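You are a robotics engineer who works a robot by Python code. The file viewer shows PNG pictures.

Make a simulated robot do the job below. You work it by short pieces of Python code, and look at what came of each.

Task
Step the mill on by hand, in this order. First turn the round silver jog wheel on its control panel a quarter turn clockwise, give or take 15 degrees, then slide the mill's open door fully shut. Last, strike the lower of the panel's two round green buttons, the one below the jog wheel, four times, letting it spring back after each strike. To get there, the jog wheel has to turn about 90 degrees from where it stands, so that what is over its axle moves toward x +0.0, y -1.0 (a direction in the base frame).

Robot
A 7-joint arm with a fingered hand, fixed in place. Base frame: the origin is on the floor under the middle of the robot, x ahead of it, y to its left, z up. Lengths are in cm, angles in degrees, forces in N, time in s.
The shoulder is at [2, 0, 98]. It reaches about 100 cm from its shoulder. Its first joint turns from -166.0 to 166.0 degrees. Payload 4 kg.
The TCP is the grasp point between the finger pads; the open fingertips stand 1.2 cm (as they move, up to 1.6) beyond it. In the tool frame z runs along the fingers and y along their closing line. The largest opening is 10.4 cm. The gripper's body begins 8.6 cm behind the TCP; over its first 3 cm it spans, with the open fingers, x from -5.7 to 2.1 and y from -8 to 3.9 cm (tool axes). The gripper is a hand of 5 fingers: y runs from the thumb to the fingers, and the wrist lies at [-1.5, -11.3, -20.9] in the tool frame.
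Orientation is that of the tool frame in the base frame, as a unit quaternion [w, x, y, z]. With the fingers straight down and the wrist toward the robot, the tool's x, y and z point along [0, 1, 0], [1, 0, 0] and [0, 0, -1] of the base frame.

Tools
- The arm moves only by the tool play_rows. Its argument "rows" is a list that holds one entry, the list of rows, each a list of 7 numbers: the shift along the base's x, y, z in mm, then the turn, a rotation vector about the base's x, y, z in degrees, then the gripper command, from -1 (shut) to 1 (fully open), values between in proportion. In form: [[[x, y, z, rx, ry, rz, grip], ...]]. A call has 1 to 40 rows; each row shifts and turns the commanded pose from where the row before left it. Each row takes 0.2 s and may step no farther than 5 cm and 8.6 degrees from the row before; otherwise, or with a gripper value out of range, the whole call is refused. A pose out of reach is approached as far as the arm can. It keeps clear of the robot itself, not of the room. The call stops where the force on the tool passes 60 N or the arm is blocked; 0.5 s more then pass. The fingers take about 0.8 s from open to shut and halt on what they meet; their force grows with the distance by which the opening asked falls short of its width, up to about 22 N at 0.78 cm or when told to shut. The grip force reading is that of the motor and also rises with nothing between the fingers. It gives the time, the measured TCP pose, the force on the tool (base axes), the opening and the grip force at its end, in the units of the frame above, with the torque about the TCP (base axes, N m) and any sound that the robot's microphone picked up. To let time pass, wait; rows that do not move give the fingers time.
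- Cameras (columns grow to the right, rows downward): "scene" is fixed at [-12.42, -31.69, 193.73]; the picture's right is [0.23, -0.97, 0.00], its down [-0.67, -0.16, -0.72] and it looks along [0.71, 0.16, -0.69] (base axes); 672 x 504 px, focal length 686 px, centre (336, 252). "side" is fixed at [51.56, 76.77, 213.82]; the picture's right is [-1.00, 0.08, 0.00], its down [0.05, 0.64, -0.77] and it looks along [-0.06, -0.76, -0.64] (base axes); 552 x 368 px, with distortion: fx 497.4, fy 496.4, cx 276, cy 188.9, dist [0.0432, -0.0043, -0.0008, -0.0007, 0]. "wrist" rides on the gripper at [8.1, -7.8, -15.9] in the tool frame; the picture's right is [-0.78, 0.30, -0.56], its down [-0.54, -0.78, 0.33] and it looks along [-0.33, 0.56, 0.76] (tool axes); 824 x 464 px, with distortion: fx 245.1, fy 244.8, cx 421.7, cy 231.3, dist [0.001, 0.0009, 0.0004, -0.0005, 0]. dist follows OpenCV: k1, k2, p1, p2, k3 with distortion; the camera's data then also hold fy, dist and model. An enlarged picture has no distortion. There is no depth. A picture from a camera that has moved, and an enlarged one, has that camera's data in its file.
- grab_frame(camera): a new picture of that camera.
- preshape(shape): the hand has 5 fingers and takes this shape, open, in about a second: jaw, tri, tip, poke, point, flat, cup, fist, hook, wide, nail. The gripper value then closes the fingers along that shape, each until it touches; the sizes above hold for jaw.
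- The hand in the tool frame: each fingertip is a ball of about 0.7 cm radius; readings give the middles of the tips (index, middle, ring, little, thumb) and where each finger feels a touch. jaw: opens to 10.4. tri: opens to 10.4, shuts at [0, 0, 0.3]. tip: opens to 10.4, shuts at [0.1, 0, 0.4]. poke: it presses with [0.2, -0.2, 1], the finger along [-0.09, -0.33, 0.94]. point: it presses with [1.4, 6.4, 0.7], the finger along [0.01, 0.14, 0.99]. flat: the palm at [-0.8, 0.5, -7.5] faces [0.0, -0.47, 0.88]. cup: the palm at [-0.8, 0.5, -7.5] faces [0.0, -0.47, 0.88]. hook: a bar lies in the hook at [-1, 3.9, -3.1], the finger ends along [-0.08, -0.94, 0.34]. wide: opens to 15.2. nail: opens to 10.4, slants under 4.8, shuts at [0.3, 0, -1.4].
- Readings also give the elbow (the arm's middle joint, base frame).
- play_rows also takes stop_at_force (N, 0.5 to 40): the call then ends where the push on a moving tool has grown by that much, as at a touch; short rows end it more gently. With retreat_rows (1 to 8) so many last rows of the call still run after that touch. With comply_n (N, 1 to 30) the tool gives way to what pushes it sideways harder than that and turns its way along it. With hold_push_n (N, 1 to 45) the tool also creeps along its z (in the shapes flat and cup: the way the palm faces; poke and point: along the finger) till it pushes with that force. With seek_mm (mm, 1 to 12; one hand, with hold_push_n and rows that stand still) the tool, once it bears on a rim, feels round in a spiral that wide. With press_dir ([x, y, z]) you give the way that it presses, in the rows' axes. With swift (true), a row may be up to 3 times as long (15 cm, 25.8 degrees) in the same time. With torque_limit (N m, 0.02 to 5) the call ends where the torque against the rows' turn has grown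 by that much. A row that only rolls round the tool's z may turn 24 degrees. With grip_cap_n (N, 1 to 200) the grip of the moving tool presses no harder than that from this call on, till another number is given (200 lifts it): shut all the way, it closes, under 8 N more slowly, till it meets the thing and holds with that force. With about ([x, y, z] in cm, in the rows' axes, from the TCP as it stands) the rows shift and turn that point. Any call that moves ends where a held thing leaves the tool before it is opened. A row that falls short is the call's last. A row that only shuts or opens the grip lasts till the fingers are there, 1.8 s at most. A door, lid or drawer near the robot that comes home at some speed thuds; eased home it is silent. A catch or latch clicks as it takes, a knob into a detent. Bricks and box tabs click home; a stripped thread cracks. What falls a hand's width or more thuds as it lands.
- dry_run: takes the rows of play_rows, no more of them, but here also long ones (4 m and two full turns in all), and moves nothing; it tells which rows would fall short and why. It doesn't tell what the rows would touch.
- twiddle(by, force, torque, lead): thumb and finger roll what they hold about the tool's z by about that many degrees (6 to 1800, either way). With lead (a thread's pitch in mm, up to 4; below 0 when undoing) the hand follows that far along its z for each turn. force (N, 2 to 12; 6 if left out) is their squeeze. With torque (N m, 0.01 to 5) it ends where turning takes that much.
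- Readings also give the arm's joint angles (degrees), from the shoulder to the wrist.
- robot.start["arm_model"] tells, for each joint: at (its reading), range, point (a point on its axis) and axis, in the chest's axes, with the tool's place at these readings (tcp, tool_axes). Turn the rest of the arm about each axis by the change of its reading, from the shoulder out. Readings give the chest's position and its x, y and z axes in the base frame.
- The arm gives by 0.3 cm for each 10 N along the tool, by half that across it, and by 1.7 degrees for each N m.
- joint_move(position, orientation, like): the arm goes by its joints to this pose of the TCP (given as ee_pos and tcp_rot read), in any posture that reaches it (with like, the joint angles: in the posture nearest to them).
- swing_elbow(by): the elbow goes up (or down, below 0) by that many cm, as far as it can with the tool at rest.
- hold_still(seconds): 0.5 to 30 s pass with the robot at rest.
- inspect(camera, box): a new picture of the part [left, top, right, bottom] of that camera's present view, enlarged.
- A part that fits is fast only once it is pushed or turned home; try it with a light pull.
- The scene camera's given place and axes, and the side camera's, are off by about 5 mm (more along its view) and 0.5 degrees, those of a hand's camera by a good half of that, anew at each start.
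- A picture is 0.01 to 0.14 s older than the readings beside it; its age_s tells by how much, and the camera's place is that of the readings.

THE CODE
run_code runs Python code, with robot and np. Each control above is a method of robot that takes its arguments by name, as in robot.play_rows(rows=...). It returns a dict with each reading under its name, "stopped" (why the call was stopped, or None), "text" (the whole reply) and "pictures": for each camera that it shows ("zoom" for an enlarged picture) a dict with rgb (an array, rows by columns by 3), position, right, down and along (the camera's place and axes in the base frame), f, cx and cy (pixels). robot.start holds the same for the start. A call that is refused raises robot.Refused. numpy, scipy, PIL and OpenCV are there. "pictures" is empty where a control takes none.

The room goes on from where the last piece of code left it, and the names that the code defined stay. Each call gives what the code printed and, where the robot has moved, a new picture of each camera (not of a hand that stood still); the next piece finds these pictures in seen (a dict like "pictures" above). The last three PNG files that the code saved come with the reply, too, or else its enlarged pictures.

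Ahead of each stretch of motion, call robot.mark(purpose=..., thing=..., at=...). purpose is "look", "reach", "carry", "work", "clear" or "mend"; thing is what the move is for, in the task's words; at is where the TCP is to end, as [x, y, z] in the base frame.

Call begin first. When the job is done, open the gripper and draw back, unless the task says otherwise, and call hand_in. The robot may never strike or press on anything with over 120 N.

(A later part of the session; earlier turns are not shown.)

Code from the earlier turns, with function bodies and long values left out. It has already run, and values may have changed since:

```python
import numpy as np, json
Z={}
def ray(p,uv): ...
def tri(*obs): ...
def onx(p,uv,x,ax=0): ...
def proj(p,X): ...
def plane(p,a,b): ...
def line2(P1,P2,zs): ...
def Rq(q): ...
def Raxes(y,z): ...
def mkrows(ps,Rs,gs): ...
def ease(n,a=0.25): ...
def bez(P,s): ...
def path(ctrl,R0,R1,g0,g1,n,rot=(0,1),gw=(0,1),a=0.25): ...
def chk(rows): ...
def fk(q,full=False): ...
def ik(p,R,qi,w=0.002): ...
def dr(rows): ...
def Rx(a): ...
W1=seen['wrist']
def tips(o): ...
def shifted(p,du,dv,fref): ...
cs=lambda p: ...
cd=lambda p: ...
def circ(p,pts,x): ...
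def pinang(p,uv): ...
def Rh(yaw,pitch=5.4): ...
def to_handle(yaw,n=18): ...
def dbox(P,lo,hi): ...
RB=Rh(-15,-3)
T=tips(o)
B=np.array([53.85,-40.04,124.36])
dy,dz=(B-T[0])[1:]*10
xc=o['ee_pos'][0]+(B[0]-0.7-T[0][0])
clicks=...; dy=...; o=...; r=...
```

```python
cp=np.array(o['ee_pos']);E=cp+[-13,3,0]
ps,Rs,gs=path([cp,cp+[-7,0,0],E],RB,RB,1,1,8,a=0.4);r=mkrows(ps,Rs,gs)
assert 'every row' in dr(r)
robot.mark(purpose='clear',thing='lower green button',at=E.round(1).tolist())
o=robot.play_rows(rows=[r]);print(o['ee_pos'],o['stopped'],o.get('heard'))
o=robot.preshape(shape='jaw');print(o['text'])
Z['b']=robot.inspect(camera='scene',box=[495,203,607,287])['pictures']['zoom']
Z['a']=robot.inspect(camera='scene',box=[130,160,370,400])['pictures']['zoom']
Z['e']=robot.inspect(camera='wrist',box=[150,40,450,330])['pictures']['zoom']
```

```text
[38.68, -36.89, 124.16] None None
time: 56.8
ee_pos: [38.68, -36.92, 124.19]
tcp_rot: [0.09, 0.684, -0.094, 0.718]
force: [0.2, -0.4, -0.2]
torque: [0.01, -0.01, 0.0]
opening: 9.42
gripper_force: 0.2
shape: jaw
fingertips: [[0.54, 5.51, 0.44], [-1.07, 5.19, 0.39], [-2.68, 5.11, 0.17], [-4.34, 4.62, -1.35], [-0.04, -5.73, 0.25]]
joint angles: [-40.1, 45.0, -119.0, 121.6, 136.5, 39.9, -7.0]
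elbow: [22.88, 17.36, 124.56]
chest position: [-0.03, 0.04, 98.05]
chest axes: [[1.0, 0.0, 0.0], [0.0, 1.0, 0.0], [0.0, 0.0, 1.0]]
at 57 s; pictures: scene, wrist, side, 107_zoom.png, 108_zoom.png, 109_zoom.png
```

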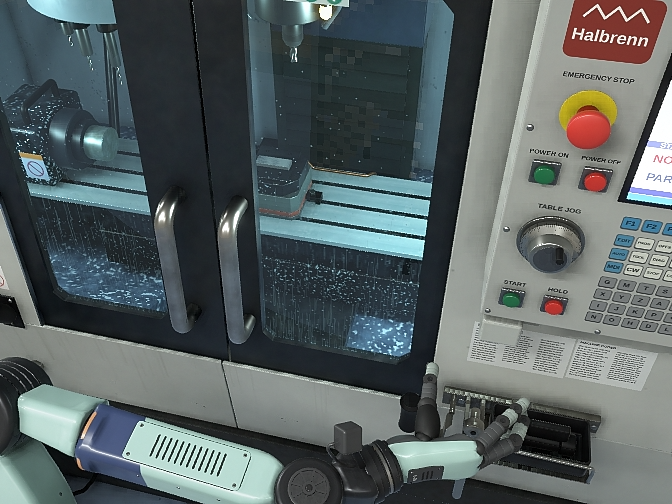

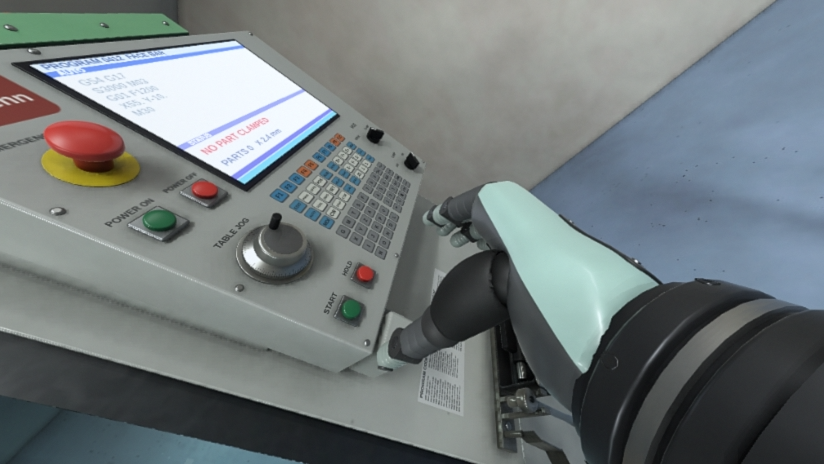

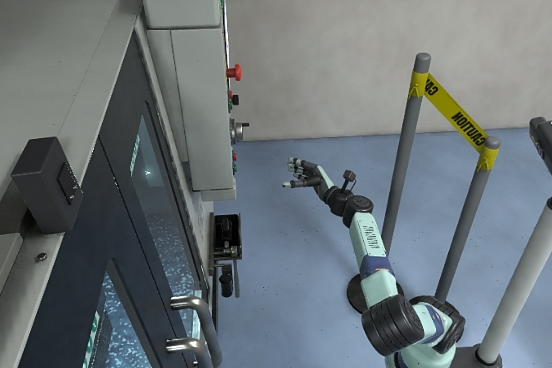

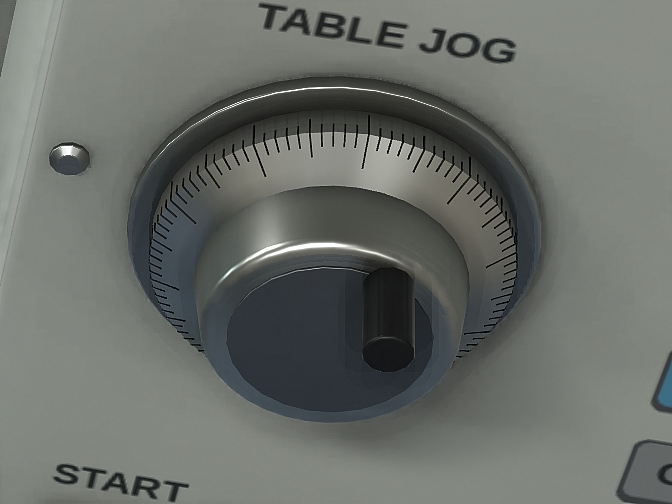

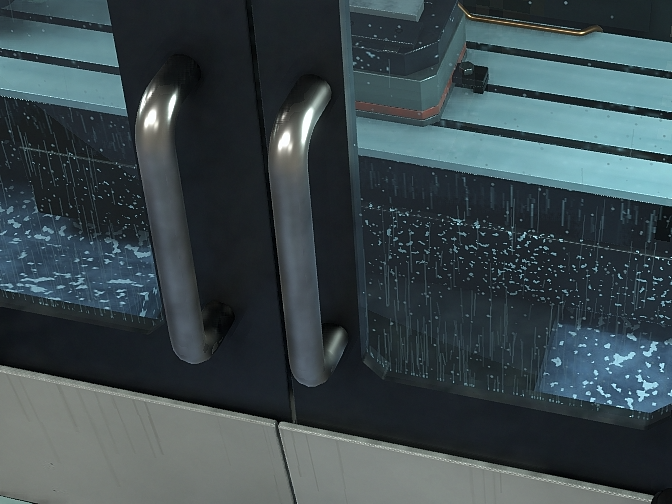

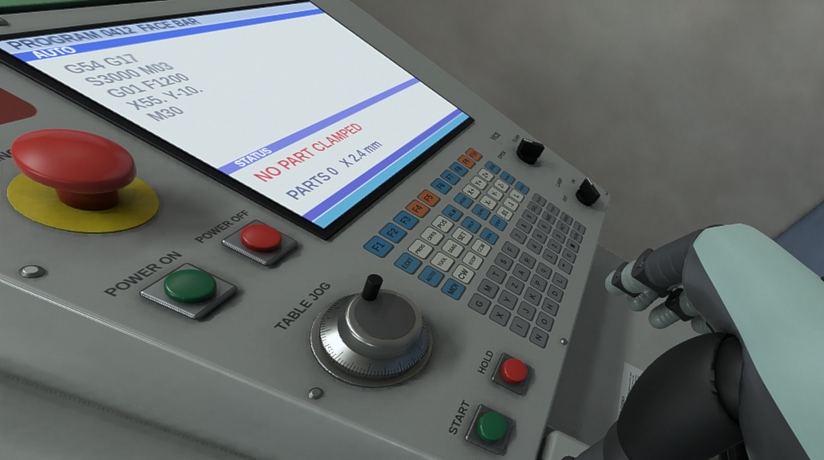

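Request:
hand_in()

```text
Handed in.
```

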